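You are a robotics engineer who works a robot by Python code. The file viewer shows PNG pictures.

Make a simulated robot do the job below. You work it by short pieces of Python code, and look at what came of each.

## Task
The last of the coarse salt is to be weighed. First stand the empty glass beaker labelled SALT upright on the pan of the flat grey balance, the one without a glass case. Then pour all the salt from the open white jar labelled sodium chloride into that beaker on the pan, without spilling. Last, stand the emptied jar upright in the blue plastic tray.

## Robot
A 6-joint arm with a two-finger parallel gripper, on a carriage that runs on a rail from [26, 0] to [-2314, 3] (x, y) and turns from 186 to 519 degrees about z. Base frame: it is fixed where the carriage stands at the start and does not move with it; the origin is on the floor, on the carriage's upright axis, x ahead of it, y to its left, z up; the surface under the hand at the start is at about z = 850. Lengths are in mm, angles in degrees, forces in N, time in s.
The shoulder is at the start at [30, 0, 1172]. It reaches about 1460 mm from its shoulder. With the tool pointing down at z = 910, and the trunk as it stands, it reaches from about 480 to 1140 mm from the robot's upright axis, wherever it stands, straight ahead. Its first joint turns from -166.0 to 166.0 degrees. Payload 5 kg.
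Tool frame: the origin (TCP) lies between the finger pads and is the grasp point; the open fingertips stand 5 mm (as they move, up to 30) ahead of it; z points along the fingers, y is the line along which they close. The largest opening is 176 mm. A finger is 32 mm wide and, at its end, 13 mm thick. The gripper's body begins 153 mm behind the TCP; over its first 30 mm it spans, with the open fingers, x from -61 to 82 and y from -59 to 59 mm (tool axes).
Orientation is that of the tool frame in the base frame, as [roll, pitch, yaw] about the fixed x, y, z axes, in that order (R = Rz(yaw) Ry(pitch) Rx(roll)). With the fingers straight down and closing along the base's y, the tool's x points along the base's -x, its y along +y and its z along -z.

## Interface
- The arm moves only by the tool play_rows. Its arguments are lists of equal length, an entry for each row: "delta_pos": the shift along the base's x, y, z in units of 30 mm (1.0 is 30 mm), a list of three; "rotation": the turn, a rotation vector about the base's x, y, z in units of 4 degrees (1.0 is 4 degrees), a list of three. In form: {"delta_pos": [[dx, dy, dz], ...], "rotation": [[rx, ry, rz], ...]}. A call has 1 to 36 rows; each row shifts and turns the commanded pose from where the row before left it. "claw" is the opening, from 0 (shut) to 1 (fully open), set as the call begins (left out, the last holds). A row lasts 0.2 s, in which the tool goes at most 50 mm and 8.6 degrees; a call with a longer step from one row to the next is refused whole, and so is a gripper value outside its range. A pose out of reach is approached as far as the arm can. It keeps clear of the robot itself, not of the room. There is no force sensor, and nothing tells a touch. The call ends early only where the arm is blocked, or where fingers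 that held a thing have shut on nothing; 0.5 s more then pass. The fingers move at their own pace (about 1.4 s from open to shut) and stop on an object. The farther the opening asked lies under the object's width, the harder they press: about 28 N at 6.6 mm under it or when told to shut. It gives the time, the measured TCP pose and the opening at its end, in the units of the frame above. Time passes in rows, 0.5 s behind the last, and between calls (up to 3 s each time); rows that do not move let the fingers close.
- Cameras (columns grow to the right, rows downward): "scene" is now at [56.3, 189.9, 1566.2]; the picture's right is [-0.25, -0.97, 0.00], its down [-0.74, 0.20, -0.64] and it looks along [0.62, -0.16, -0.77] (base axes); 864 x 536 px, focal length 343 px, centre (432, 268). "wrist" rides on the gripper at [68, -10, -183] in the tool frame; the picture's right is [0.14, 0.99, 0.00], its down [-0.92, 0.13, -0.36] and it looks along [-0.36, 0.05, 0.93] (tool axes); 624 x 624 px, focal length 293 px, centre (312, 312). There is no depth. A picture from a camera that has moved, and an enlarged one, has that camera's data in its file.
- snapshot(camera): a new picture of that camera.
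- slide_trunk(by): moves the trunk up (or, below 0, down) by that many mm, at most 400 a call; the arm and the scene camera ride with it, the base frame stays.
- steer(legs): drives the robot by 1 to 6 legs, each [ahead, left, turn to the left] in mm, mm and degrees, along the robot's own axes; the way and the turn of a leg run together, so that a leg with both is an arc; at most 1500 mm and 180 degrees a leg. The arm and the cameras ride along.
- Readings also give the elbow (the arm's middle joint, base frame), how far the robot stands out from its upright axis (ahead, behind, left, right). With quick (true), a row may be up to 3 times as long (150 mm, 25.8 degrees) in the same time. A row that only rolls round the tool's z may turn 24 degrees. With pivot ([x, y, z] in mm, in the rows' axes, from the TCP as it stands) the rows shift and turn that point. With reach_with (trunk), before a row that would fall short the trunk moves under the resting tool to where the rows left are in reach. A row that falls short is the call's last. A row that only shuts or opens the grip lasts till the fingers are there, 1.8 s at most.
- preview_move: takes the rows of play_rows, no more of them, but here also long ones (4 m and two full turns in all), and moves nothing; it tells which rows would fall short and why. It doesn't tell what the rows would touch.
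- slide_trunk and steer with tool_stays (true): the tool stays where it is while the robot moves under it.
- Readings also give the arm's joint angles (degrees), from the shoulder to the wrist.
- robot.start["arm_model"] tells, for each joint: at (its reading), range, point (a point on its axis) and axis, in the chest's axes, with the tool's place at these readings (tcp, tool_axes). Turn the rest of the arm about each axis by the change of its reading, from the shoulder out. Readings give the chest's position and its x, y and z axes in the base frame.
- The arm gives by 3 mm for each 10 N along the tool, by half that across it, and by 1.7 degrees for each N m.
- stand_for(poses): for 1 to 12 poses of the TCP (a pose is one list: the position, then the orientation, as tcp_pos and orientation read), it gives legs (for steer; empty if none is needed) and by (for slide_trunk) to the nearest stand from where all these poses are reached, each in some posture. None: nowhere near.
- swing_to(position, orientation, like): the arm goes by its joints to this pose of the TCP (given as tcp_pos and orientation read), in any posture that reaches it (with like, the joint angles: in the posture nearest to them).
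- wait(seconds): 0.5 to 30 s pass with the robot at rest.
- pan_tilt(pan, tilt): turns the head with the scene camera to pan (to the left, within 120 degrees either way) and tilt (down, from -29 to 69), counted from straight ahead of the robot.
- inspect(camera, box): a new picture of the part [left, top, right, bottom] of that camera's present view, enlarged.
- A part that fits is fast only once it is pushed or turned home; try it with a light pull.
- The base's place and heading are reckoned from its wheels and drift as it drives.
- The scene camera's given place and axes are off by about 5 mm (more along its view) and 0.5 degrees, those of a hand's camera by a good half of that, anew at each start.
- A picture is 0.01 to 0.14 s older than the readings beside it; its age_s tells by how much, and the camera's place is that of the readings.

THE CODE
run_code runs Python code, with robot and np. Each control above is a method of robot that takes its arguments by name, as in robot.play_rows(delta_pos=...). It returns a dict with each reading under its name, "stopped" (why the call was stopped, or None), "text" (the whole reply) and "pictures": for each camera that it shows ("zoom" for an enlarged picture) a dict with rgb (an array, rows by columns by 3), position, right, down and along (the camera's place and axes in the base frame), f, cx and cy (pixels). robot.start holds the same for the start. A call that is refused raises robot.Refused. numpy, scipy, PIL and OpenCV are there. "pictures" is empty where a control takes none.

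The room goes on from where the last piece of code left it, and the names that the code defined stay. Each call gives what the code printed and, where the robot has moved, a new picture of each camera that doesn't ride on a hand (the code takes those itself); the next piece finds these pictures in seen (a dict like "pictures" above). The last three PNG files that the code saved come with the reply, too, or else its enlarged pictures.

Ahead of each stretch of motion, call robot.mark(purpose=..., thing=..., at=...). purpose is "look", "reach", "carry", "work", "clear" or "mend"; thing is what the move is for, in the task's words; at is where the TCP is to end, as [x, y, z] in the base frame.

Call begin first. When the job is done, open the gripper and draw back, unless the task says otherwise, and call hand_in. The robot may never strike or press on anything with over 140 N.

Request:
begin()

```text
The code runs in /workdir/runs/start0.
time_s: 0.0
tcp_pos: [691.3, -309.6, 1240.4]
orientation: [-179.9, -0.1, -180.0]
width: 176.0
joint angles: [25.2, 22.8, 0.0, 95.3, 0.0, 61.9, -25.1]
elbow: [294.5, -124.5, 1752.7]
trunk travel left (down, up): [-139.0, 211.0]
robot x, y, heading: [0.5, -1.2, -0.3]
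stands out: [756.0, 2544.0, 347.0, 430.0]
chest position: [-0.1, -0.5, 1172.5]
chest axes: [[1.0, 0.0, 0.0], [0.0, 1.0, 0.0], [0.0, 0.0, 1.0]]
head pan, tilt: [-14.7, 50.4]
at 0 s; pictures: scene
```

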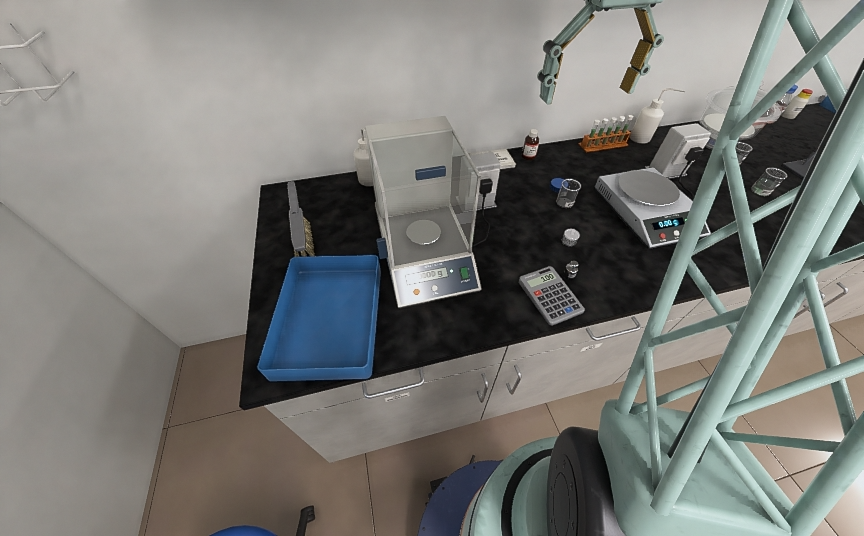

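```python
print(robot.start['text'])
print(robot.start['arm_model'])
from PIL import Image
def save(p,n):
    Image.fromarray(p['rgb']).save(n)
r=robot.inspect(camera='scene',box=[520,150,720,300]);save(r['pictures']['zoom'],'a.png')
r=robot.inspect(camera='scene',box=[664,70,864,220]);save(r['pictures']['zoom'],'b.png')
r=robot.snapshot(camera='wrist');save(r['pictures']['wrist'],'c.png');w0=r['pictures']['wrist']
print({k:v for k,v in w0.items() if k!='rgb'})
```

```text
time_s: 0.0
tcp_pos: [691.3, -309.6, 1240.4]
orientation: [-179.9, -0.1, -180.0]
width: 176.0
joint angles: [25.2, 22.8, 0.0, 95.3, 0.0, 61.9, -25.1]
elbow: [294.5, -124.5, 1752.7]
trunk travel left (down, up): [-139.0, 211.0]
robot x, y, heading: [0.5, -1.2, -0.3]
stands out: [756.0, 2544.0, 347.0, 430.0]
chest position: [-0.1, -0.5, 1172.5]
chest axes: [[1.0, 0.0, 0.0], [0.0, 1.0, 0.0], [0.0, 0.0, 1.0]]
head pan, tilt: [-14.7, 50.4]
{'at': [25.15, 22.78, 0.0, 95.3, 0.0, 61.92, -25.15], 'range': [[-164.0, 164.0], [-84.0, 118.0], [0.0, 0.0], [2.0, 147.0], [-164.0, 164.0], [-115.0, 115.0], [-172.0, 172.0]], 'point': [[30.0, 0.0, -178.0], [30.0, 0.0, 0.0], [98.3, -32.1, 179.7], [295.3, -124.6, 581.5], [434.7, -190.0, 550.3], [690.1, -309.9, 399.8], [690.1, -309.9, 329.8]], 'axis': [[0.0, 0.0, -1.0], [0.425, 0.9052, 0.0], [0.0, 0.0, 0.0], [0.425, 0.9052, 0.0], [0.7986, -0.375, -0.4707], [0.425, 0.9052, -0.0001], [-0.0001, 0.0, -1.0]], 'slides': [False, False, False, False, False, False, False], 'tcp': [690.1, -310.0, 66.8], 'tool_axes': [[-1.0, 0.0, 0.0001], [0.0, 1.0, 0.0], [-0.0001, 0.0, -1.0]]}
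{'position': array([ 622.2, -320.8, 1422.2]), 'right': array([-1.385e-01,  9.904e-01, -3.000e-04]), 'down': array([0.9221, 0.1291, 0.3647]), 'along': array([ 0.3613,  0.0502, -0.9311]), 'f': 292.8, 'cx': 312.0, 'cy': 312.0, 'age_s': 0.106}
at 0 s; pictures: a.png, b.png, c.png
```

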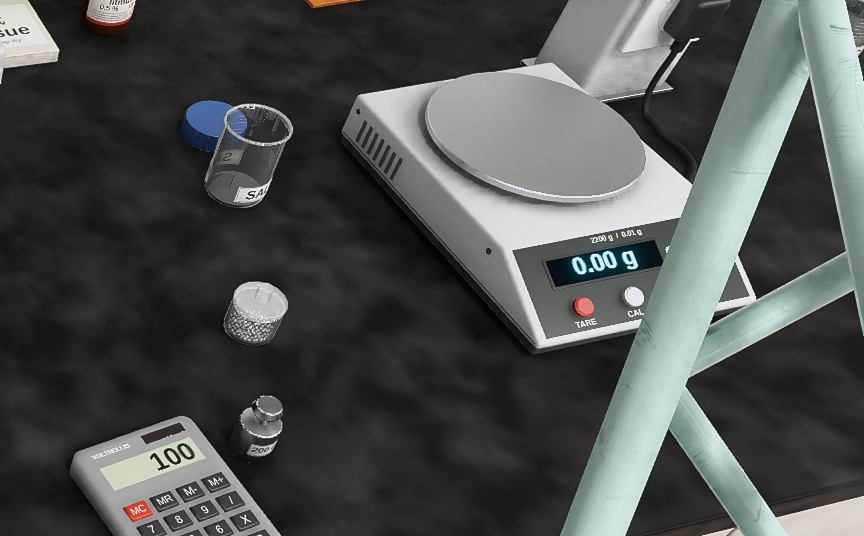

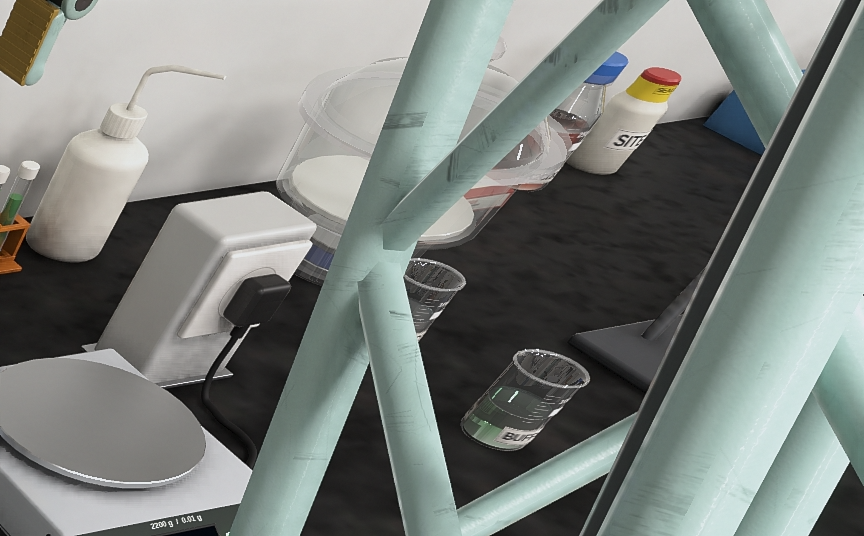

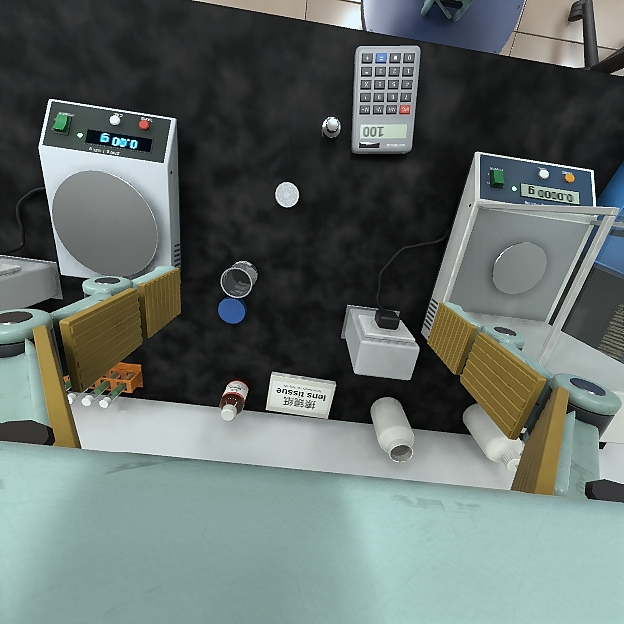

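```python
s0=robot.snapshot(camera='scene')['pictures']['scene']
zj=robot.inspect(camera='wrist',box=[340,375,444,479])['pictures']['zoom'];save(zj,'a.png')
zb=robot.inspect(camera='wrist',box=[190,235,294,339])['pictures']['zoom'];save(zb,'b.png')
zs=robot.inspect(camera='scene',box=[400,100,560,200])['pictures']['zoom'];save(zs,'c.png')
for p in (s0,zj,zb,zs): print({k:v for k,v in p.items() if k!='rgb'},p['rgb'].shape)
```

```text
{'position': array([  56.3,  189.9, 1566.2]), 'right': array([-0.254 , -0.9672,  0.    ]), 'down': array([-0.7448,  0.1956, -0.638 ]), 'along': array([ 0.6171, -0.1621, -0.77  ]), 'f': 343.2, 'cx': 432.0, 'cy': 268.0, 'age_s': 0.095} (536, 864, 3)
{'position': array([ 622.2, -320.8, 1422.2]), 'right': array([-1.385e-01,  9.904e-01, -3.000e-04]), 'down': array([0.9221, 0.1291, 0.3647]), 'along': array([ 0.3613,  0.0502, -0.9311]), 'f': 1757.1, 'cx': -168.0, 'cy': -378.0, 'age_s': 0.106} (624, 624, 3)
{'position': array([ 622.2, -320.8, 1422.2]), 'right': array([-1.385e-01,  9.904e-01, -3.000e-04]), 'down': array([0.9221, 0.1291, 0.3647]), 'along': array([ 0.3613,  0.0502, -0.9311]), 'f': 1757.1, 'cx': 732.0, 'cy': 462.0, 'age_s': 0.106} (624, 624, 3)
{'position': array([  56.3,  189.9, 1566.2]), 'right': array([-0.254 , -0.9672,  0.    ]), 'down': array([-0.7448,  0.1956, -0.638 ]), 'along': array([ 0.6171, -0.1621, -0.77  ]), 'f': 1839.6, 'cx': 174.7, 'cy': 900.5, 'age_s': 0.095} (536, 864, 3)
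at 0 s; pictures: a.png, b.png, c.png
```

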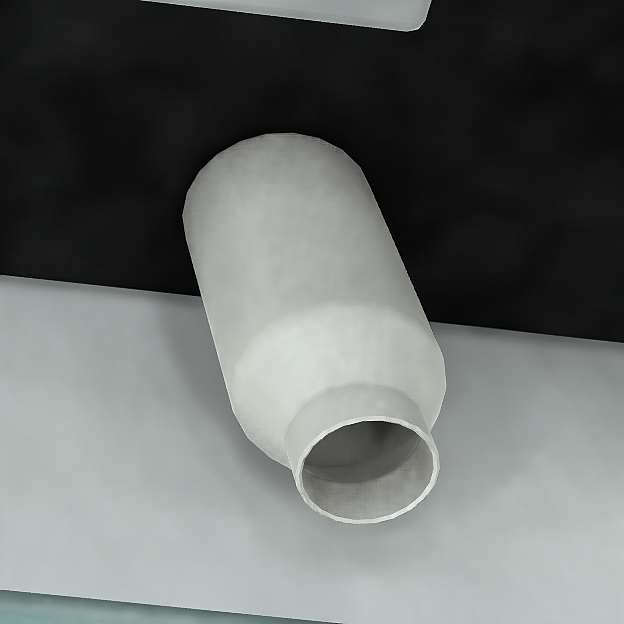

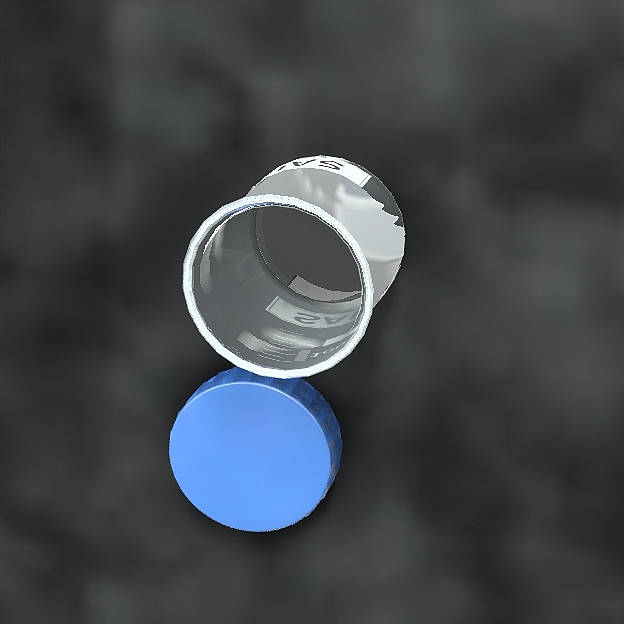

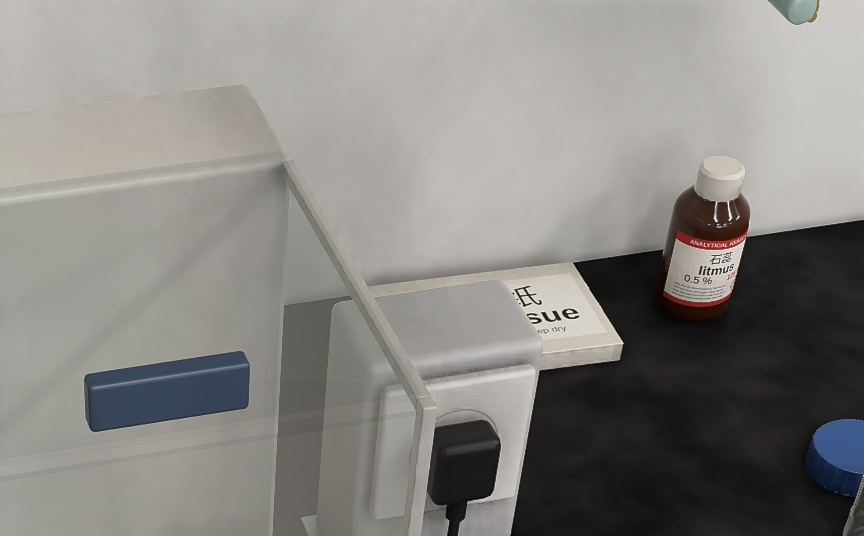

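```python
z1=robot.inspect(camera='wrist',box=[262,170,312,220])['pictures']['zoom'];save(z1,'a.png')
z2=robot.inspect(camera='scene',box=[535,215,607,260])['pictures']['zoom'];save(z2,'b.png')
z3=robot.inspect(camera='scene',box=[535,170,607,215])['pictures']['zoom'];save(z3,'c.png')
def ray(p,u,v):
    d=p['along']+p['right']*(u-p['cx'])/p['f']+p['down']*(v-p['cy'])/p['f']
    return np.array(p['position']),d/np.linalg.norm(d)
def onz(p,u,v,z):
    o,d=ray(p,u,v);return o+d*(z-o[2])/d[2]
def proj(p,X):
    d=np.array(X,float)-p['position'];a=d@p['along']
    return np.stack([p['cx']+p['f']*(d@p['right'])/a,p['cy']+p['f']*(d@p['down'])/a],-1)
def tri(*obs):
    A=np.zeros((3,3));b=np.zeros(3);R=[]
    for p,u,v in obs:
        o,d=ray(p,u,v);M=np.eye(3)-np.outer(d,d);A+=M;b+=M@o;R.append((o,M))
    X=np.linalg.solve(A,b);return X,[round(float(np.linalg.norm(M@(X-o))),1) for o,M in R]
np.set_printoptions(precision=1,suppress=True)
print(onz(zj,275,215,850),onz(w0,287,194,870),onz(s0,570,240,860),onz(zb,325,235,850))
```

```text
[1073.7  -77.6  850. ] [ 623.  -365.1  870. ] [ 622.6 -367.8  860. ] [ 782.6 -435.4  850. ]
at 0 s; pictures: a.png, b.png, c.png
```

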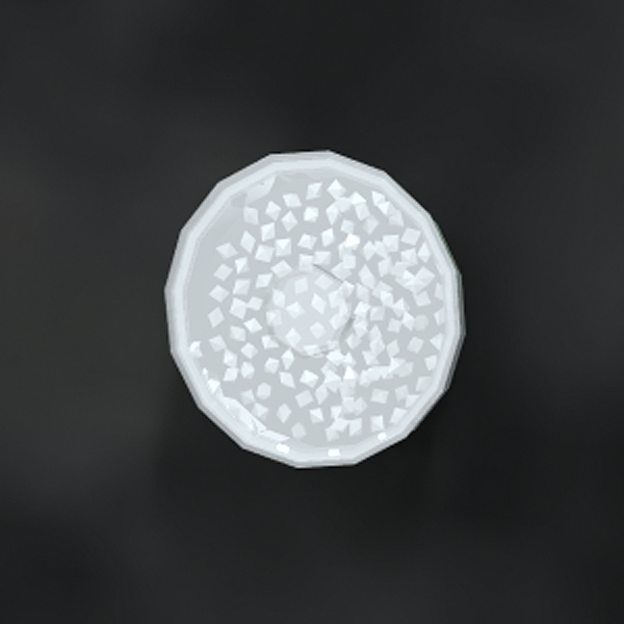

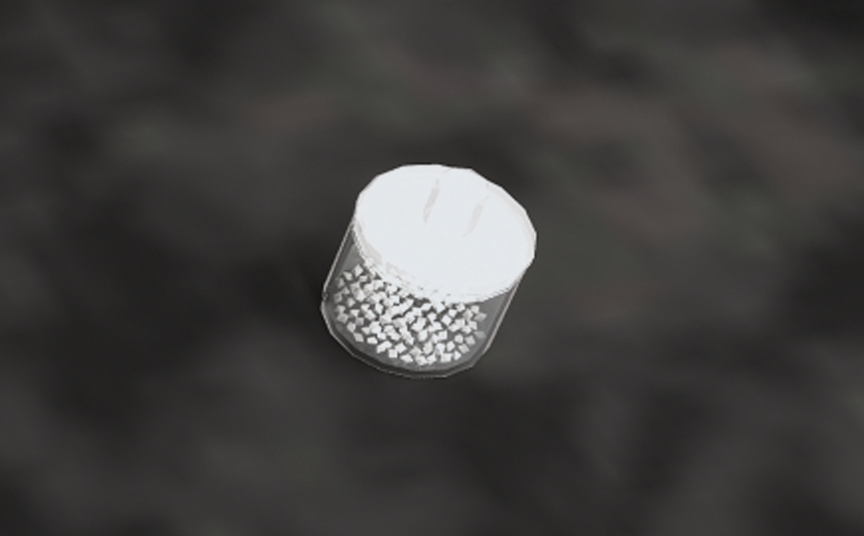

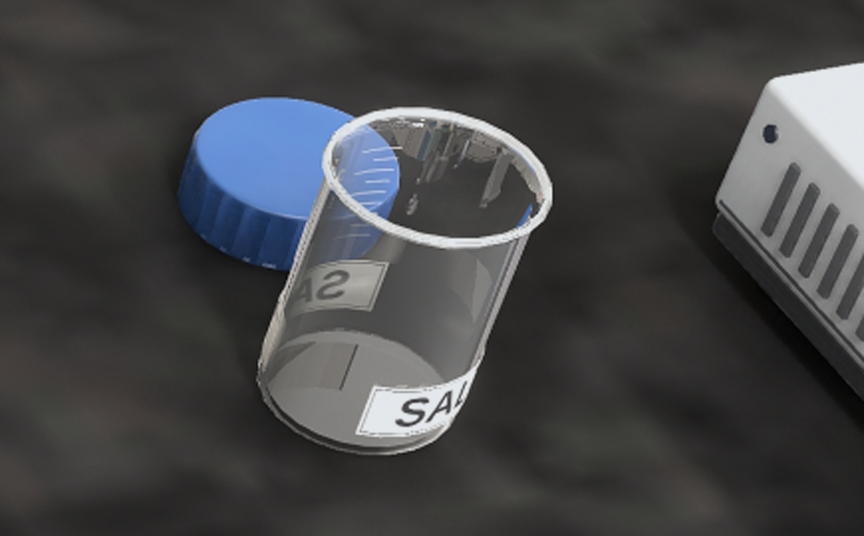

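```python
wb=robot.inspect(camera='wrist',box=[20,85,228,293])['pictures']['zoom'];save(wb,'a.png')
sb=robot.inspect(camera='scene',box=[575,160,719,250])['pictures']['zoom'];save(sb,'b.png')
wa=robot.inspect(camera='wrist',box=[312,140,624,452])['pictures']['zoom'];save(wa,'c.png')
```

```text
at 0 s; pictures: a.png, b.png, c.png
```

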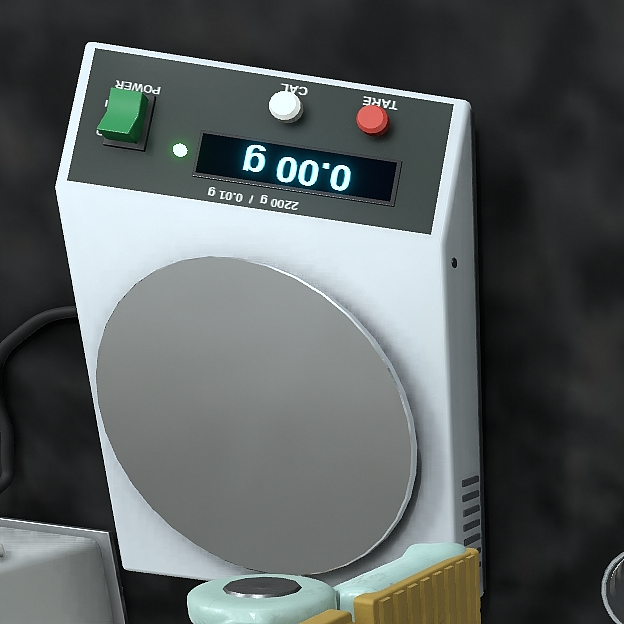

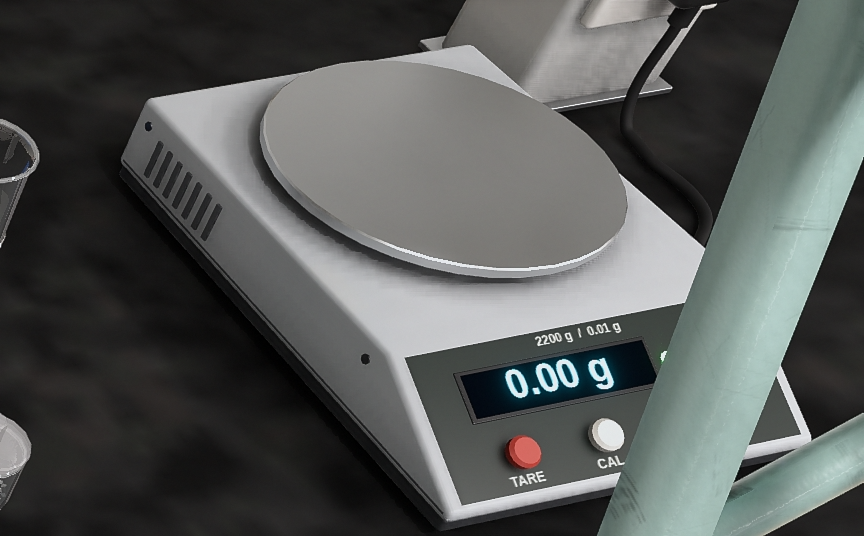

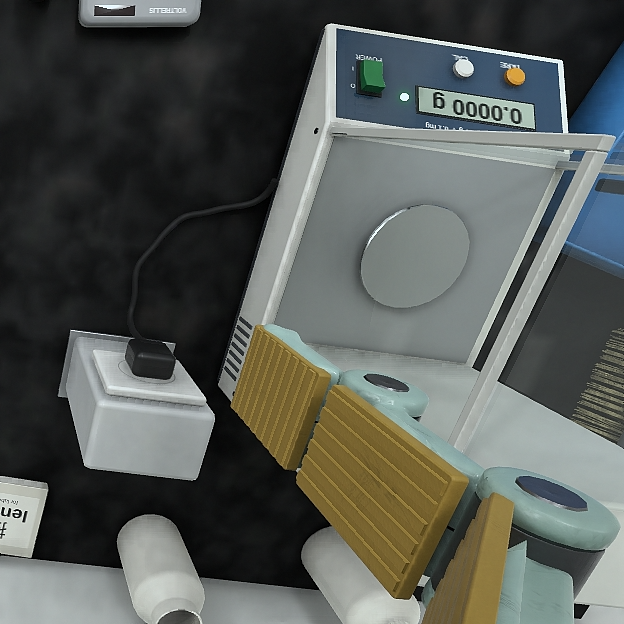

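```python
from scipy.optimize import least_squares
print('tare',tri((wb,371.5,119.5),(sb,525,451)))
print('cal',tri((wb,284,105.5),(sb,607.5,434)))
print('screw',tri((wb,454,263),(sb,365,359)))
print('panel corner',tri((wb,431,234),(sb,405,357)),tri((wb,453,104),(sb,461,505)))
def fitcirc(obs,x0,fixz=None):
    def res(x):
        z=x[2] if fixz is None else fixz
        out=[]
        for p,pts in obs:
            t=np.linspace(0,2*np.pi,1440)
            c=proj(p,np.stack([x[0]+x[3]*np.cos(t),x[1]+x[3]*np.sin(t),z+0*t],1))
            for u,v in pts:
                X=onz(p,u,v,z);sg=np.sign(np.hypot(X[0]-x[0],X[1]-x[1])-x[3])
                out.append(sg*np.min(np.hypot(c[:,0]-u,c[:,1]-v))*np.linalg.norm(X-p['position'])/p['f'])
        return np.array(out)
    def res0(x):
        z=x[2] if fixz is None else fixz
        return np.array([np.hypot(*(onz(p,u,v,z)[:2]-x[:2]))-x[3] for p,pts in obs for u,v in pts])
    s=least_squares(res0,x0)
    x=s.x.copy()
    if fixz is not None:x[2]=fixz
    return x,np.round(np.std(s.fun),2)
pan_w=[(213,256),(150,273),(110,317),(97,372),(110,447),(160,520),(240,567),(300,574),(370,546),(402,500),(410,446),(392,373),(340,306),(280,269)]
pan_s=[(263,128),(285,83),(340,63),(400,62),(480,77),(560,113),(610,160),(627,203),(610,240),(560,263),(500,268),(430,258),(360,233),(300,192),(272,158)]
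print('pan',fitcirc([(wb,pan_w),(sb,pan_s)],[700,-650,920,80]))
rim_w=[(270,196),(225,206),(193,240),(183,280),(195,325),(235,366),(285,378),(330,367),(362,337),(374,295),(360,247),(322,210)]
rim_s=[(323,160),(335,127),(370,111),(410,107),(470,117),(520,143),(546,175),(552,200),(540,228),(505,245),(455,249),(400,238),(355,213),(330,185)]
print('rim',fitcirc([(zb,rim_w),(z3,rim_s)],[780,-435,920,27]))
sa=robot.inspect(camera='scene',box=[330,110,650,330])['pictures']['zoom'];save(sa,'a.png')
sc=robot.inspect(camera='scene',box=[490,250,618,330])['pictures']['zoom'];save(sc,'b.png')
wc=robot.inspect(camera='wrist',box=[310,35,435,160])['pictures']['zoom'];save(wc,'c.png')
```

```text
tare (array([ 551.7, -600.9,  886.3]), [3.6, 3.6])
cal (array([ 551.6, -646.2,  885.9]), [3.7, 3.7])
screw (array([ 615.2, -554.1,  899.2]), [3.1, 3.1])
panel corner (array([ 602.9, -561.2,  909.6]), [3.3, 3.3]) (array([ 537.2, -562.7,  874.8]), [3.0, 3.0])
pan (array([ 711. , -650.8,  928.5,   83.9]), np.float64(2.78))
rim (array([ 777.5, -433.7,  927.9,   28.3]), np.float64(1.4))
at 0 s; pictures: a.png, b.png, c.png
```

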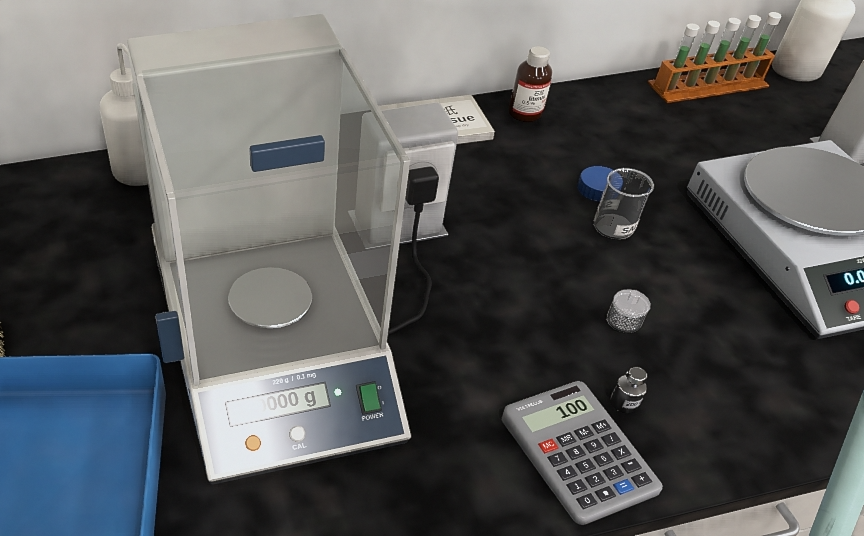

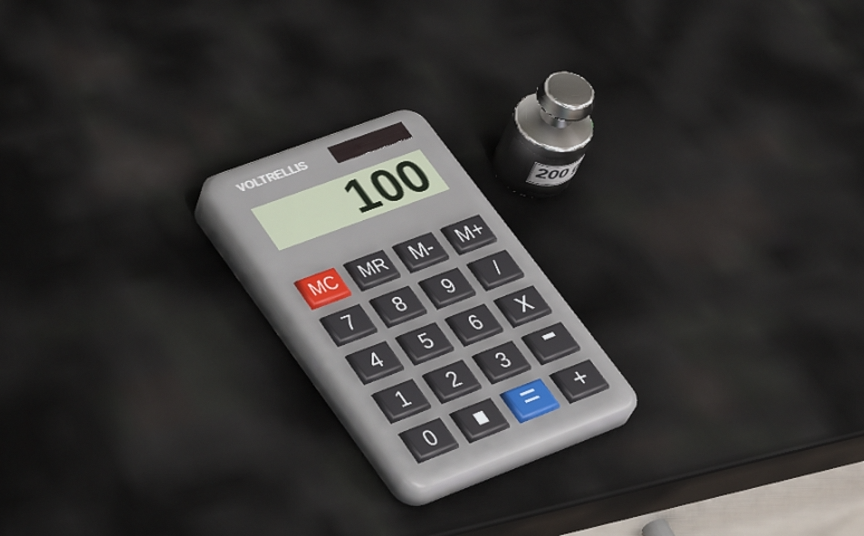

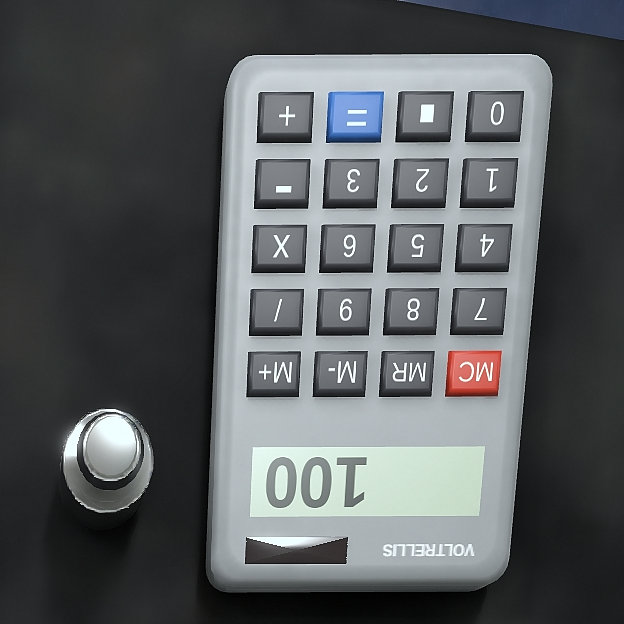

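```python
F={
'tare':[(wb,371.5,119.5),(sb,525,451)],'cal':[(wb,284,105.5),(sb,607.5,434)],'screw':[(wb,454,263),(sb,365,359)],
'pc1':[(wb,431,234),(sb,405,357)],'pc2':[(wb,453,104),(sb,461,505)],
'd1':[(sc,252,208),(wc,479,516)],'d2':[(sc,418,150),(wc,250,516)],'d3':[(sc,448,189),(wc,253,447)],'d4':[(sc,279,250),(wc,484,446)],
'dot':[(sc,481,418),(wc,427,113)],'plus':[(sc,580,378),(wc,287,116)],
'aor':[(sa,252.5,442.5),(wa,516,77)],'acal':[(sa,297,433.5),(wa,465,69)],'aled':[(sa,338,392),(wa,404.5,97)]}
for k,o in F.items(): print(k,tri(*o))
print('case top front right',tri((sa,408,157),(wa,613,137)))
print('socket base fr',tri((sa,448,235),(wa,70,330)))
print('socket top back right',tri((zs,505,281),(wa,84,467)),'back left',tri((zs,333,303),(wa,198,479)),'front right',tri((zs,541,342),(wa,92,407)))
print('tissue fr top',tri((zs,622,343),(w0,272,372.5)))
print('wall',onz(zj,0,275,850),onz(zj,620,342,850),onz(s0,261,185,850),onz(s0,540,144,850))
base=[(183,215),(187,188),(212,157),(243,139),(280,132),(318,137),(343,150),(362,172)]
print('jar base',fitcirc([(zj,base)],[1074,-78,850,33],fixz=853))
rim=[(294,477),(302,452),(328,427),(365,416),(400,420),(428,438),(439,465),(432,492),(405,514),(365,524),(325,516),(302,498)]
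for z in (970,980,990,1000): print('rim',fitcirc([(zj,rim)],[1074,-78,z,22],fixz=z))
print('tray',[onz(s0,u,v,900) for u,v in [(291,257),(379,255),(371,367),(258,369)]])
print('bench front',onz(s0,241,402,850),onz(s0,640,308,850))
st=robot.inspect(camera='scene',box=[200,240,440,390])['pictures']['zoom'];save(st,'a.png')
```

```text
tare (array([ 551.7, -600.9,  886.3]), [3.6, 3.6])
cal (array([ 551.6, -646.2,  885.9]), [3.7, 3.7])
screw (array([ 615.2, -554.1,  899.2]), [3.1, 3.1])
pc1 (array([ 602.9, -561.2,  909.6]), [3.3, 3.3])
pc2 (array([ 537.2, -562.7,  874.8]), [3.0, 3.0])
d1 (array([ 511.3, -180.7,  869.5]), [0.3, 0.3])
d2 (array([ 521.5, -255.5,  869. ]), [0.5, 0.5])
d3 (array([ 501.8, -258.3,  867.8]), [0.6, 0.6])
d4 (array([ 491.4, -183.4,  867.4]), [0.0, 0.0])
dot (array([ 407.1, -222.6,  863.5]), [0.8, 0.8])
plus (array([ 413.6, -265.2,  863.6]), [1.2, 1.2])
aor (array([535.4, 101.6, 888. ]), [2.1, 2.1])
acal (array([535.2,  56.3, 888.3]), [1.5, 1.5])
aled (array([564.3,   5.3, 903.8]), [1.5, 1.5])
case top front right (array([ 596. ,  -54. , 1153.4]), [2.7, 2.7])
socket base fr (array([ 816.9, -220.8,  856.2]), [0.5, 0.5])
socket top back right (array([ 882.2, -214. , 1008. ]), [0.7, 0.7]) back left (array([ 881.8, -116.4, 1008.8]), [2.4, 2.4]) front right (array([ 830.5, -216.1, 1001.8]), [1.7, 1.7])
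tissue fr top (array([ 988.1, -356.8,  876.4]), [2.0, 2.0])
wall [1119.  -182.1  850. ] [1117.7   79.7  850. ] [1130.9  506.9  850. ] [1126.7 -523.2  850. ]
jar base (array([1068. ,  -79.4,  853. ,   37.1]), np.float64(0.16))
rim (array([1080.2,  -72.7,  970. ,   24.5]), np.float64(0.36))
rim (array([1070.1,  -78.2,  980. ,   24. ]), np.float64(0.36))
rim (array([1059.9,  -83.7,  990. ,   23.4]), np.float64(0.35))
rim (array([1049.8,  -89.2, 1000. ,   22.9]), np.float64(0.34))
tray [array([718.7, 393.4, 900. ]), array([667.7, 171.9, 900. ]), array([368.7, 236.1, 900. ]), array([422.7, 458.3, 900. ])]
bench front [385.  507.9 850. ] [ 375.5 -425.5  850. ]
at 0 s; pictures: a.png
```

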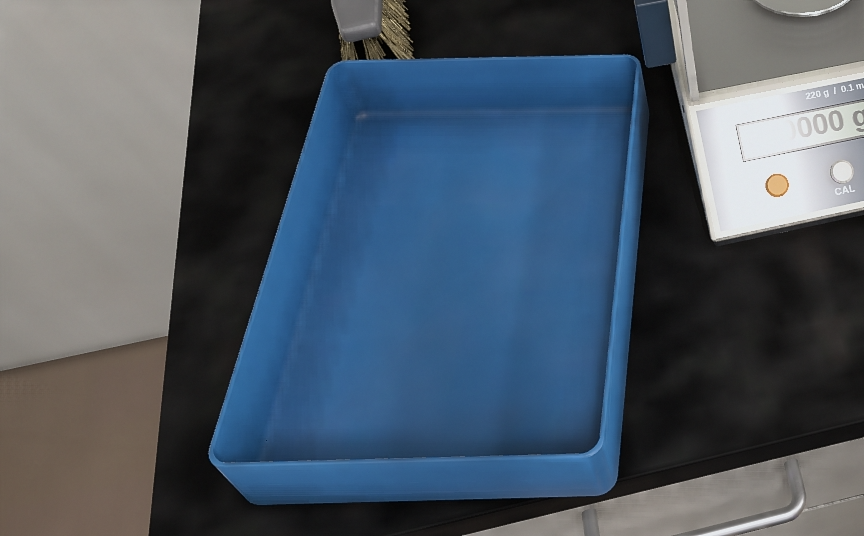

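```python
from PIL import ImageDraw
zj2=robot.inspect(camera='wrist',box=[368,415,422,469])['pictures']['zoom']
im=zj2['rgb'].astype(float);im=np.clip((im-110)*2.4,0,255).astype(np.uint8);Image.fromarray(im).save('a.png')
sg=robot.inspect(camera='scene',box=[510,0,700,118])['pictures']['zoom'];save(sg,'b.png')
sh=[(240,365),(270,325),(320,303),(380,305),(420,328),(443,360)]
nk=[(286,440),(300,410),(330,388),(360,383),(395,388),(420,405)]
for nm,pts in (('sh',sh),('nk',nk),('rim',rim)):
    s=least_squares(lambda x:[np.hypot(*(onz(zj,u,v,x[0])[:2]-[1068,-79.4]))-x[1] for u,v in pts],[950,30]);print(nm,s.x,s.fun)
```

```text
sh [944.7  36.9] [-1.1  0.2  0.6  0.2 -0.5  0.7]
nk [968.3  24.2] [-0.7 -0.7  0.3 -0.   0.3  0.7]
rim [982.1  23.9] [ 0.2 -0.   0.3  0.2 -0.2 -0.4 -0.1  0.7  0.4 -0.2 -0.6 -0.3]
at 0 s; pictures: a.png, b.png
```

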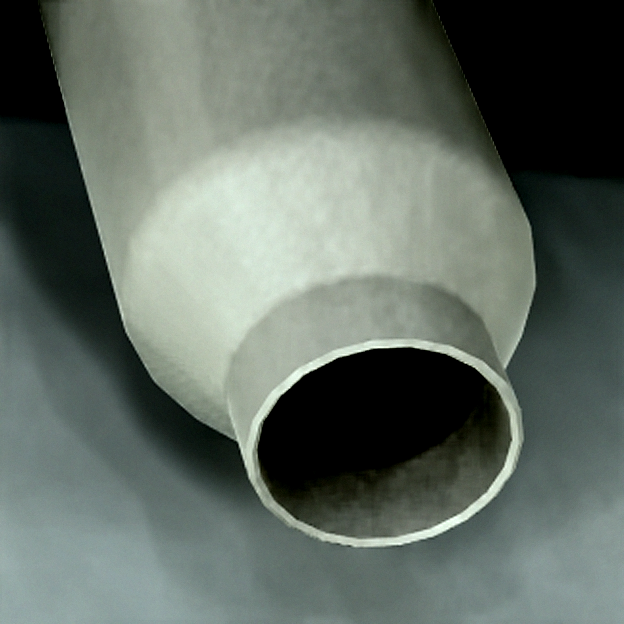

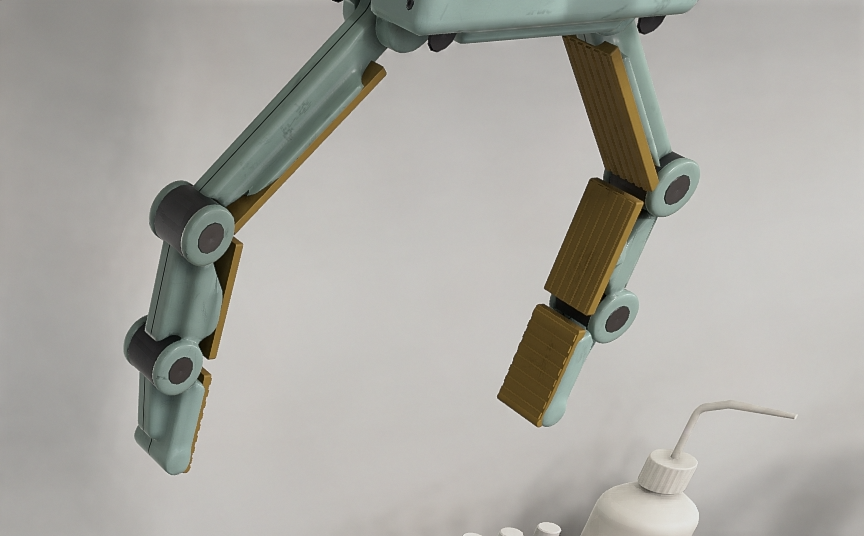

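```python
from scipy.spatial.transform import Rotation as Rot, Slerp, RotationSpline
from scipy.interpolate import CubicSpline, BSpline
def Rof(o): return Rot.from_euler('xyz',o,degrees=True)
def Rdown(yaw,tilt=0):
    # tool x heading = yaw; tilt>0 leans the tool z towards that heading
    return Rot.from_euler('z',yaw,degrees=True)*Rot.from_euler('y',-tilt,degrees=True)*Rot.from_euler('x',180,degrees=True)
S={'p':np.array(robot.start['tcp_pos'],float),'R':Rof(robot.start['orientation']),'last':robot.start}
def rows_of(P,Rs):
    p,R=S['p'],S['R'];dp=[];dr=[]
    for q,Q in zip(P,Rs):
        dp.append(((np.array(q)-p)/30).tolist());dr.append(((Q*R.inv()).as_rotvec(degrees=True)/4).tolist());p,R=np.array(q),Q
    return dp,dr
def timed(fn,v=40,w=6.5,ramp=3,vend=None):
    s=np.linspace(0,1,601);PR=[fn(a) for a in s]
    P=np.array([a[0] for a in PR]);
    dl=np.linalg.norm(np.diff(P,axis=0),axis=1)
    da=np.array([np.degrees((PR[i+1][1]*PR[i][1].inv()).magnitude()) for i in range(600)])
    c=np.r_[0,np.cumsum(np.maximum(dl/v,da/w)+1e-9)]
    T=c[-1];n=int(np.ceil(T+ramp));t=(np.arange(n)+.5)
    sp=np.minimum(1,np.minimum(t/ramp,(n-t)/ramp));sp=.5-.5*np.cos(np.pi*sp)
    u=np.cumsum(sp)/sp.sum()*T
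    out=[fn(a) for a in np.interp(u,c,s)]
    return [o[0] for o in out],[o[1] for o in out]
def bez(pts):
    pts=np.array(pts,float);k=min(3,len(pts)-1);n=len(pts)
    kn=np.r_[[0]*k,np.linspace(0,1,n-k+1),[1]*k];return BSpline(kn,pts,k)
def sm(s,a=0,b=1):
    x=np.clip((s-a)/(b-a),0,1);return x*x*(3-2*x)
def path(pts,R1=None,ra=0,rb=1):
    B=bez([S['p']]+list(pts));R0=S['R'];R1=R0 if R1 is None else R1
    rv=(R1*R0.inv()).as_rotvec()
    return lambda s:(B(s),Rot.from_rotvec(rv*sm(s,ra,rb))*R0)
def show(r):
    print('t',r['time_s'],'tcp',r['tcp_pos'],'ori',r['orientation'],'w',r['width'],'q',r['joint angles'],'stopped',r['stopped'])
def play(P,Rs,claw=None):
    dp,dr=rows_of(P,Rs)
    for i in range(0,len(dp),36):
        kw={} if claw is None else {'claw':claw}
        r=robot.play_rows(delta_pos=dp[i:i+36],rotation=dr[i:i+36],**kw);S['last']=r;show(r)
        if r['stopped']:
            print(r['text']);S['p']=np.array(r['tcp_pos'],float);S['R']=Rof(r['orientation']);return r
    S['p']=np.array(P[-1],float);S['R']=Rs[-1];return r
def prev(P,Rs):
    k=int(np.ceil(len(P)/36));idx=list(range(len(P)-1,-1,-k))[::-1]
    dp,dr=rows_of([P[i] for i in idx],[Rs[i] for i in idx]);print(len(P),'rows;',robot.preview_move(delta_pos=dp,rotation=dr)['text'])
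print(robot.start.keys())
P,Rs=timed(path([[760,-410,1170],[778,-434,1080],[778,-434,990]],Rdown(150),0,.85))
prev(P,Rs)
robot.mark(purpose='reach',thing='glass beaker labelled SALT',at=[778,-434,905])
r=play(P,Rs,claw=0.5)
w1=robot.snapshot(camera='wrist')['pictures']['wrist'];save(w1,'a.png');r1=r
```

```text
dict_keys(['stopped', 'text', 'time_s', 'tcp_pos', 'orientation', 'width', 'joint angles', 'elbow', 'trunk travel left (down, up)', 'robot x, y, heading', 'stands out', 'chest position', 'chest axes', 'head pan, tilt', 'pictures', 'arm_model'])
11 rows; every row is in reach
t 2.6 tcp [776.7, -434.6, 989.1] ori [180.0, 0.0, 150.1] w 87.5 q [30.2, 44.2, 0.0, 88.2, 0.0, 47.5, -0.4] stopped None
at 3 s; pictures: scene, a.png
```

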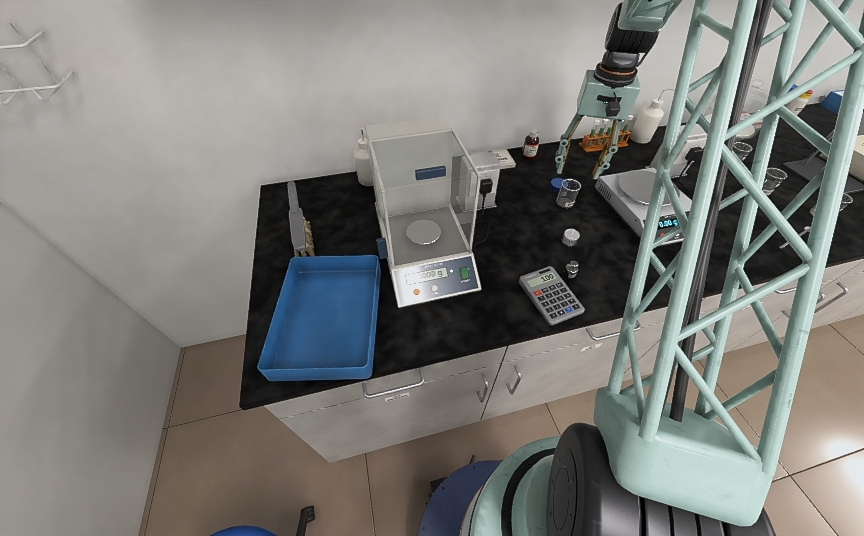

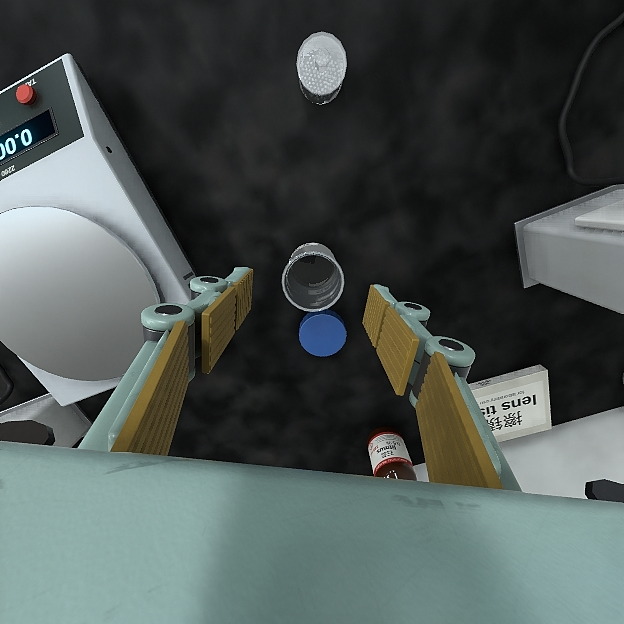

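```python
def Z(cam,box,n=None):
    p=robot.inspect(camera=cam,box=box)['pictures']['zoom'];p['cam']=cam;p['tcp']=np.array(S['last']['tcp_pos']);p['R']=Rof(S['last']['orientation'])
    if n: save(p,n)
    return p
w1b=Z('wrist',[222,200,402,380],'a.png')
w1p=Z('wrist',[0,40,208,248],'b.png')
s1g=Z('scene',[440,0,762,200],'c.png')
```

```text
at 3 s; pictures: a.png, b.png, c.png
```

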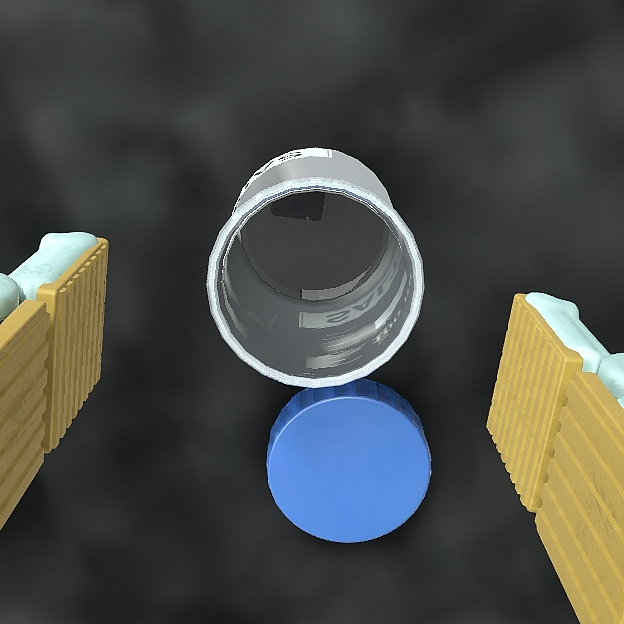

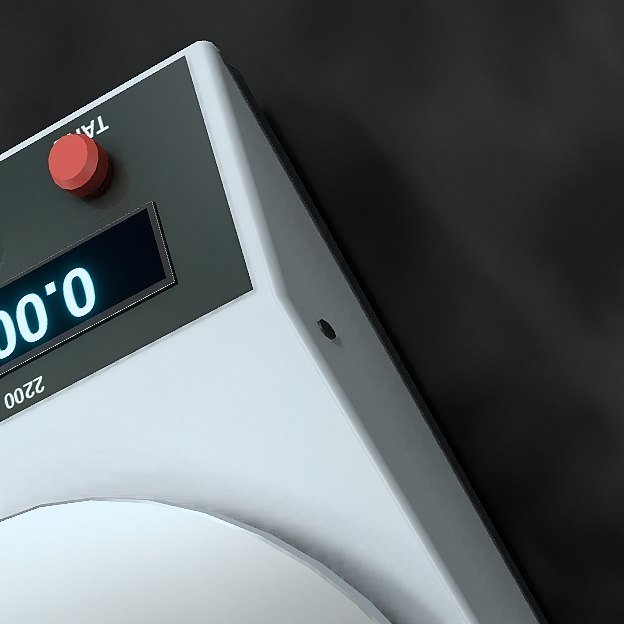

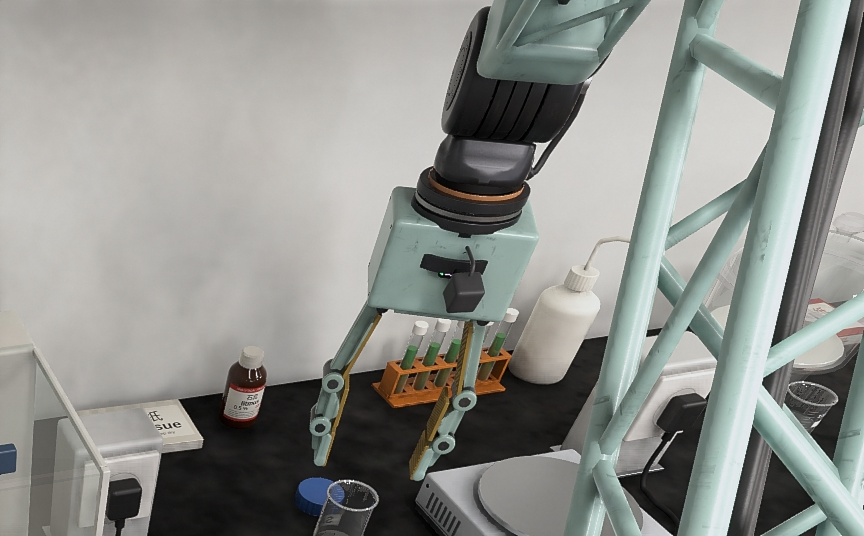

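```python
R0=Rof(robot.start['orientation']);T0=np.array(robot.start['tcp_pos'])
for p in (w0,zj,zb,z1,wb,wa,wc,zj2): p['cam']='wrist';p['R']=R0;p['tcp']=T0
for p in (s0,zs,z2,z3,sb,sa,sc,st,sg): p['cam']='scene';p['R']=R0;p['tcp']=T0
w1['cam']='wrist';w1['R']=w1b['R'];w1['tcp']=w1b['tcp']
CAL=np.zeros(12)
def cor(p,c=None):
    c=CAL if c is None else c
    e=c[:6] if p['cam']=='wrist' else c[6:12]
    M=np.stack([p['right'],p['down'],p['along']],1);M2=M@Rot.from_rotvec(e[3:],degrees=True).as_matrix()
    q={k:p[k] for k in ('f','cx','cy','cam','R','tcp','rgb')};q.update(position=p['position']+M@e[:3],right=M2[:,0],down=M2[:,1],along=M2[:,2]);return q
F['tare'].append((w1p,73.5,162.5));F['screw'].append((w1p,326.5,329));F['pc1'].append((w1p,253,290));F['pc2'].append((w1p,186,56))
rim_w1=[(315,177),(270,186),(232,214),(211,252),(207,292),(218,333),(255,372),(312,388),(365,378),(405,345),(424,292),(415,236),(392,206),(355,184)]
pan_w1=[(0,521),(40,509),(95,500),(150,502),(205,514),(262,536),(318,568),(368,612)]
pan_w1f=[(140,267),(155,298),(120,371),(90,381),(60,379),(30,367),(5,346)]
lid_w1=[(267,465),(280,425),(310,403),(350,396),(392,406),(420,432),(430,470),(420,505),(390,533),(350,542),(305,531),(277,503)]
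lid_w=[(170,450),(180,415),(205,391),(245,382),(290,394),(320,424),(330,462),(320,500),(295,523),(255,532),(210,518),(180,488)]
lid_s=[(194,143),(210,115),(245,100),(285,98),(330,106),(208,178),(245,200),(290,212)]
C={'rim':([(zb,rim_w),(z3,rim_s),(w1b,rim_w1)],[778,-434,925,28]),'pan':([(wb,pan_w),(sb,pan_s),(w1p,pan_w1),(w1,pan_w1f)],[711,-651,925,84]),
'lid':([(zb,lid_w),(w1b,lid_w1),(z3,lid_s)],[840,-445,870,27])}
# points fixed in the tool: name -> obs, and pairs that mirror in y
TP={'tipA':([(w1b,108,239,-1),(w1b,516,294,1)],[15,44,28]),'heelA':([(w1b,55,288,-1),(w1b,568,357,1)],[15,44,-10]),'heelB':([(w1b,54,452,-1),(w1b,532,512,1)],[-15,44,-10]),'tipB':([(w1b,101,378,-1),(w1b,487,427,1)],[-15,44,28])}
def BA():
    global CAL,PT,CI
    fk=list(F);ck=list(C)
    x0=np.r_[CAL,np.concatenate([tri(*F[k])[0] for k in fk]),np.concatenate([C[k][1] for k in ck]),[15,28,-10]]
    def res(x,vb=False):
        c=x[:12];out=list(c/np.array([2,2,3,.25,.25,.25,3.5,3.5,6,.4,.4,.4]));i=12;cache={}
        def cc(p):
            if id(p) not in cache: cache[id(p)]=cor(p,c)
            return cache[id(p)]
        for k in fk:
            X=x[i:i+3];i+=3;e=[]
            for p,u,v in F[k]:
                q=cc(p);e+=list((proj(q,X)-[u,v])*((X-q['position'])@q['along'])/q['f'])
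            out+=list(np.array(e)/.7)
            if vb:print(k,X,np.array(e))
        for k in ck:
            X=x[i:i+4];i+=4;e=[]
            for p,pts in C[k][0]:
                q=cc(p);e+=[np.hypot(*(onz(q,u,v,X[2])[:2]-X[:2]))-X[3] for u,v in pts]
            out+=list(np.array(e)/1.3)
            if vb:print(k,X,np.std(e).round(2))
        hw,zt,zh=x[i:i+3];e=[]
        for k,(xx,zz) in {'tipA':(hw,zt),'heelA':(hw,zh),'heelB':(-hw,zh),'tipB':(-hw,zt)}.items():
            for p,u,v,sg_ in TP[k][0]:
                q=cc(p);X=p['tcp']+p['R'].apply([xx,sg_*44.2,zz]);e+=list((proj(q,X)-[u,v])*((X-q['position'])@q['along'])/q['f'])
        out+=list(np.array(e)/1.0)
        if vb:print('pads',x[i:i+3],np.array(e))
        return np.array(out)
    s=least_squares(res,x0);CAL=s.x[:12].copy();print('cal',np.round(CAL,2).tolist());res(s.x,True)
BA()
print('beaker base',fitcirc([(cor(z3),[(257,375),(268,410),(300,437),(345,452),(390,455),(425,446)]),(cor(zb),[(275,167),(320,155),(365,168),(395,198),(406,240),(395,275)]),(cor(w1b),[(243,186),(275,157),(312,148),(350,154),(380,181)])],[778,-434,850,25]))
```

```text
cal [0.22, -0.23, -2.77, 0.09, 0.16, 0.13, 3.06, 3.44, 4.01, -0.12, -0.28, -0.17]
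tare [ 550.3 -598.7  882.4] [-0.1 -0.2 -0.4  0.1 -0.2  0.1]
cal [ 550.3 -643.8  882.4] [-0.1 -0.1 -0.1  0. ]
screw [ 614.2 -552.7  893.9] [ 0.  -0.2 -0.2 -0.  -0.1  0.1]
pc1 [ 602.3 -560.4  903.6] [-0.3  0.2 -0.5  0.2 -0.4 -0.2]
pc2 [ 535.7 -560.4  870.8] [ 0.2  0.2 -0.2  0.2 -0.5  0.1]
d1 [ 508.1 -177.2  867.3] [-0.1 -0.  -0.1 -0.1]
d2 [ 518.6 -252.2  866.1] [0.3 0.1 0.2 0.3]
d3 [ 498.9 -255.   865.2] [0.3 0.1 0.2 0.3]
d4 [ 488.2 -179.9  865.5] [0.3 0.1 0.2 0.2]
dot [ 403.9 -219.1  862.7] [0.1 0.  0.1 0.1]
plus [ 410.5 -261.8  862.4] [0. 0. 0. 0.]
aor [531.6 104.9 887.8] [0.1 0.1 0.1 0.1]
acal [531.5  59.7 887.8] [-0.1 -0.1 -0.1 -0.1]
aled [560.9   8.9 902.4] [0.1 0.  0.  0.1]
rim [ 779.9 -433.5  918.6   28.5] 0.48
pan [ 712.5 -653.2  919.2   84.7] 1.15
lid [ 857.6 -451.9  865.6   27.4] 0.45
pads [ 15.5  23.2 -18. ] [-0.4 -0.6  1.1 -0.3  1.1  0.4 -0.2  0.1 -0.2  0.4 -0.6  0.2 -0.9 -0.8
  1.  -0.4]
beaker base (array([ 779.9, -433.6,  848.9,   26.2]), np.float64(0.33))
at 3 s; pictures: none, as the robot has not moved
```

```python
def hold(n=1,claw=None): return play([S['p']]*n,[S['R']]*n,claw)
P,Rs=timed(path([[780.7,-433.2,960],[780.7,-433.2,908]]),v=30,ramp=2)
r=play(P,Rs)
r=hold(1,claw=45/176)
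w2=Z('wrist',[162,180,462,480],'a.png')
s2=Z('scene',[510,130,670,230],'b.png')
```

```text
t 4.0 tcp [781.8, -432.5, 905.8] ori [180.0, 0.0, 150.1] w 87.5 q [30.0, 49.2, 0.0, 89.4, 0.0, 41.3, -0.2] stopped None
t 5.2 tcp [781.6, -432.5, 906.1] ori [180.0, 0.1, 150.1] w 45.0 q [30.0, 49.2, 0.0, 89.5, 0.0, 41.2, -0.2] stopped None
at 5 s; pictures: scene, a.png, b.png
```

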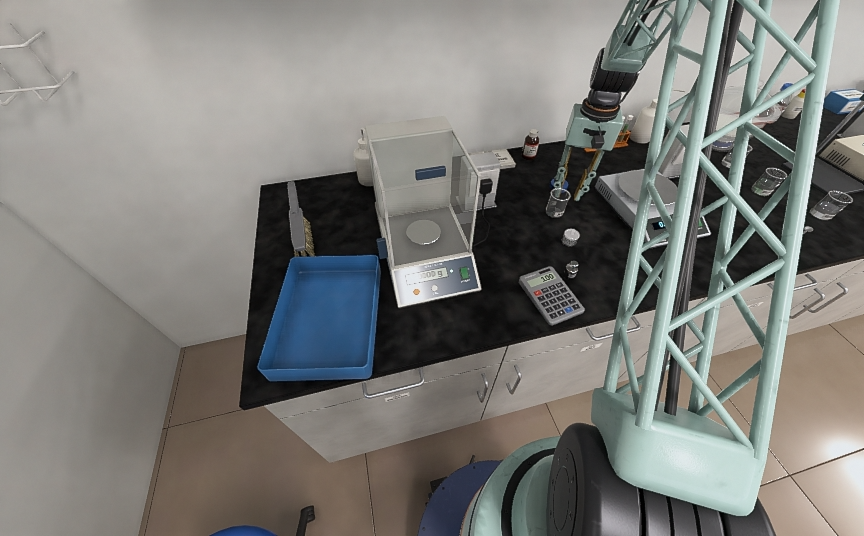

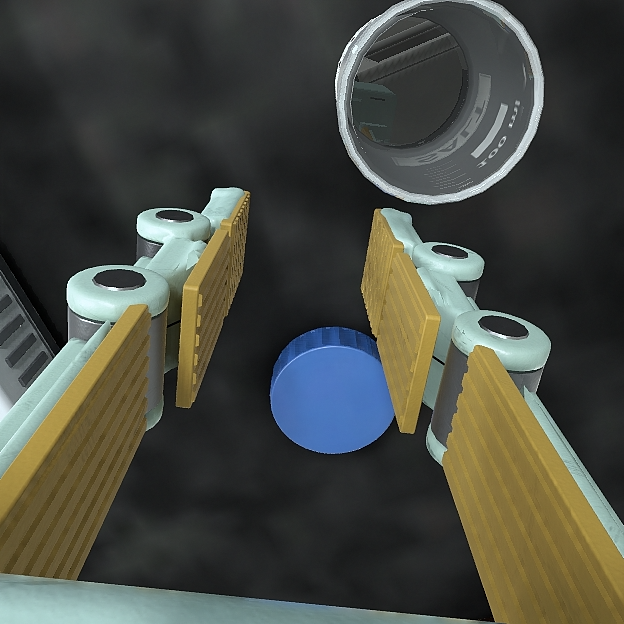

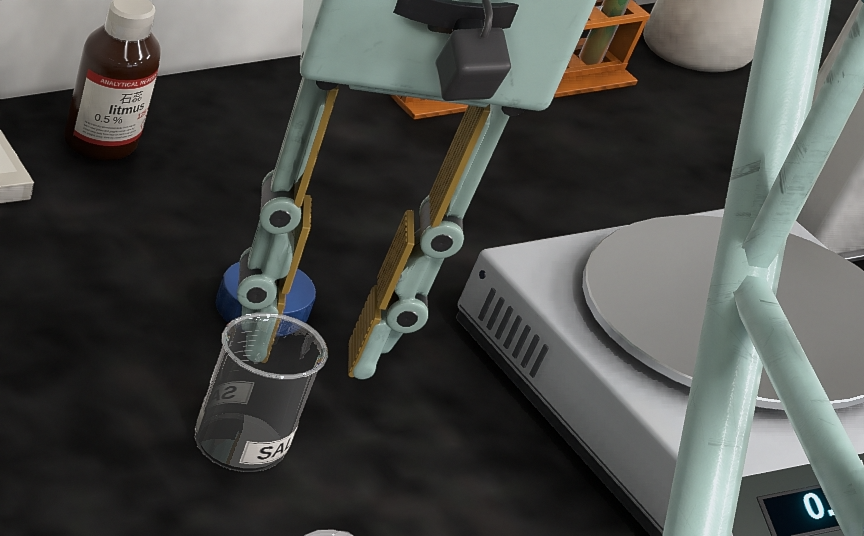

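```python
w2b=Z('wrist',[292,150,452,310],'a.png')
s2b=Z('scene',[522,180,594,225],'b.png')
w2f=Z('wrist',[0,0,624,624],'c.png')
print(fitcirc([(cor(w2),[(335,95),(345,48),(380,12),(500,5),(532,45),(544,95),(532,143),(495,187),(440,204),(385,190),(348,150)]),(cor(s2),[(221,340),(235,320),(265,314),(300,321),(327,350),(315,374),(285,380),(245,369)])],[750,-380,918,28]))
```

```text
(array([ 745. , -379.6,  919.1,   28.6]), np.float64(0.51))
at 5 s; pictures: a.png, b.png, c.png
```

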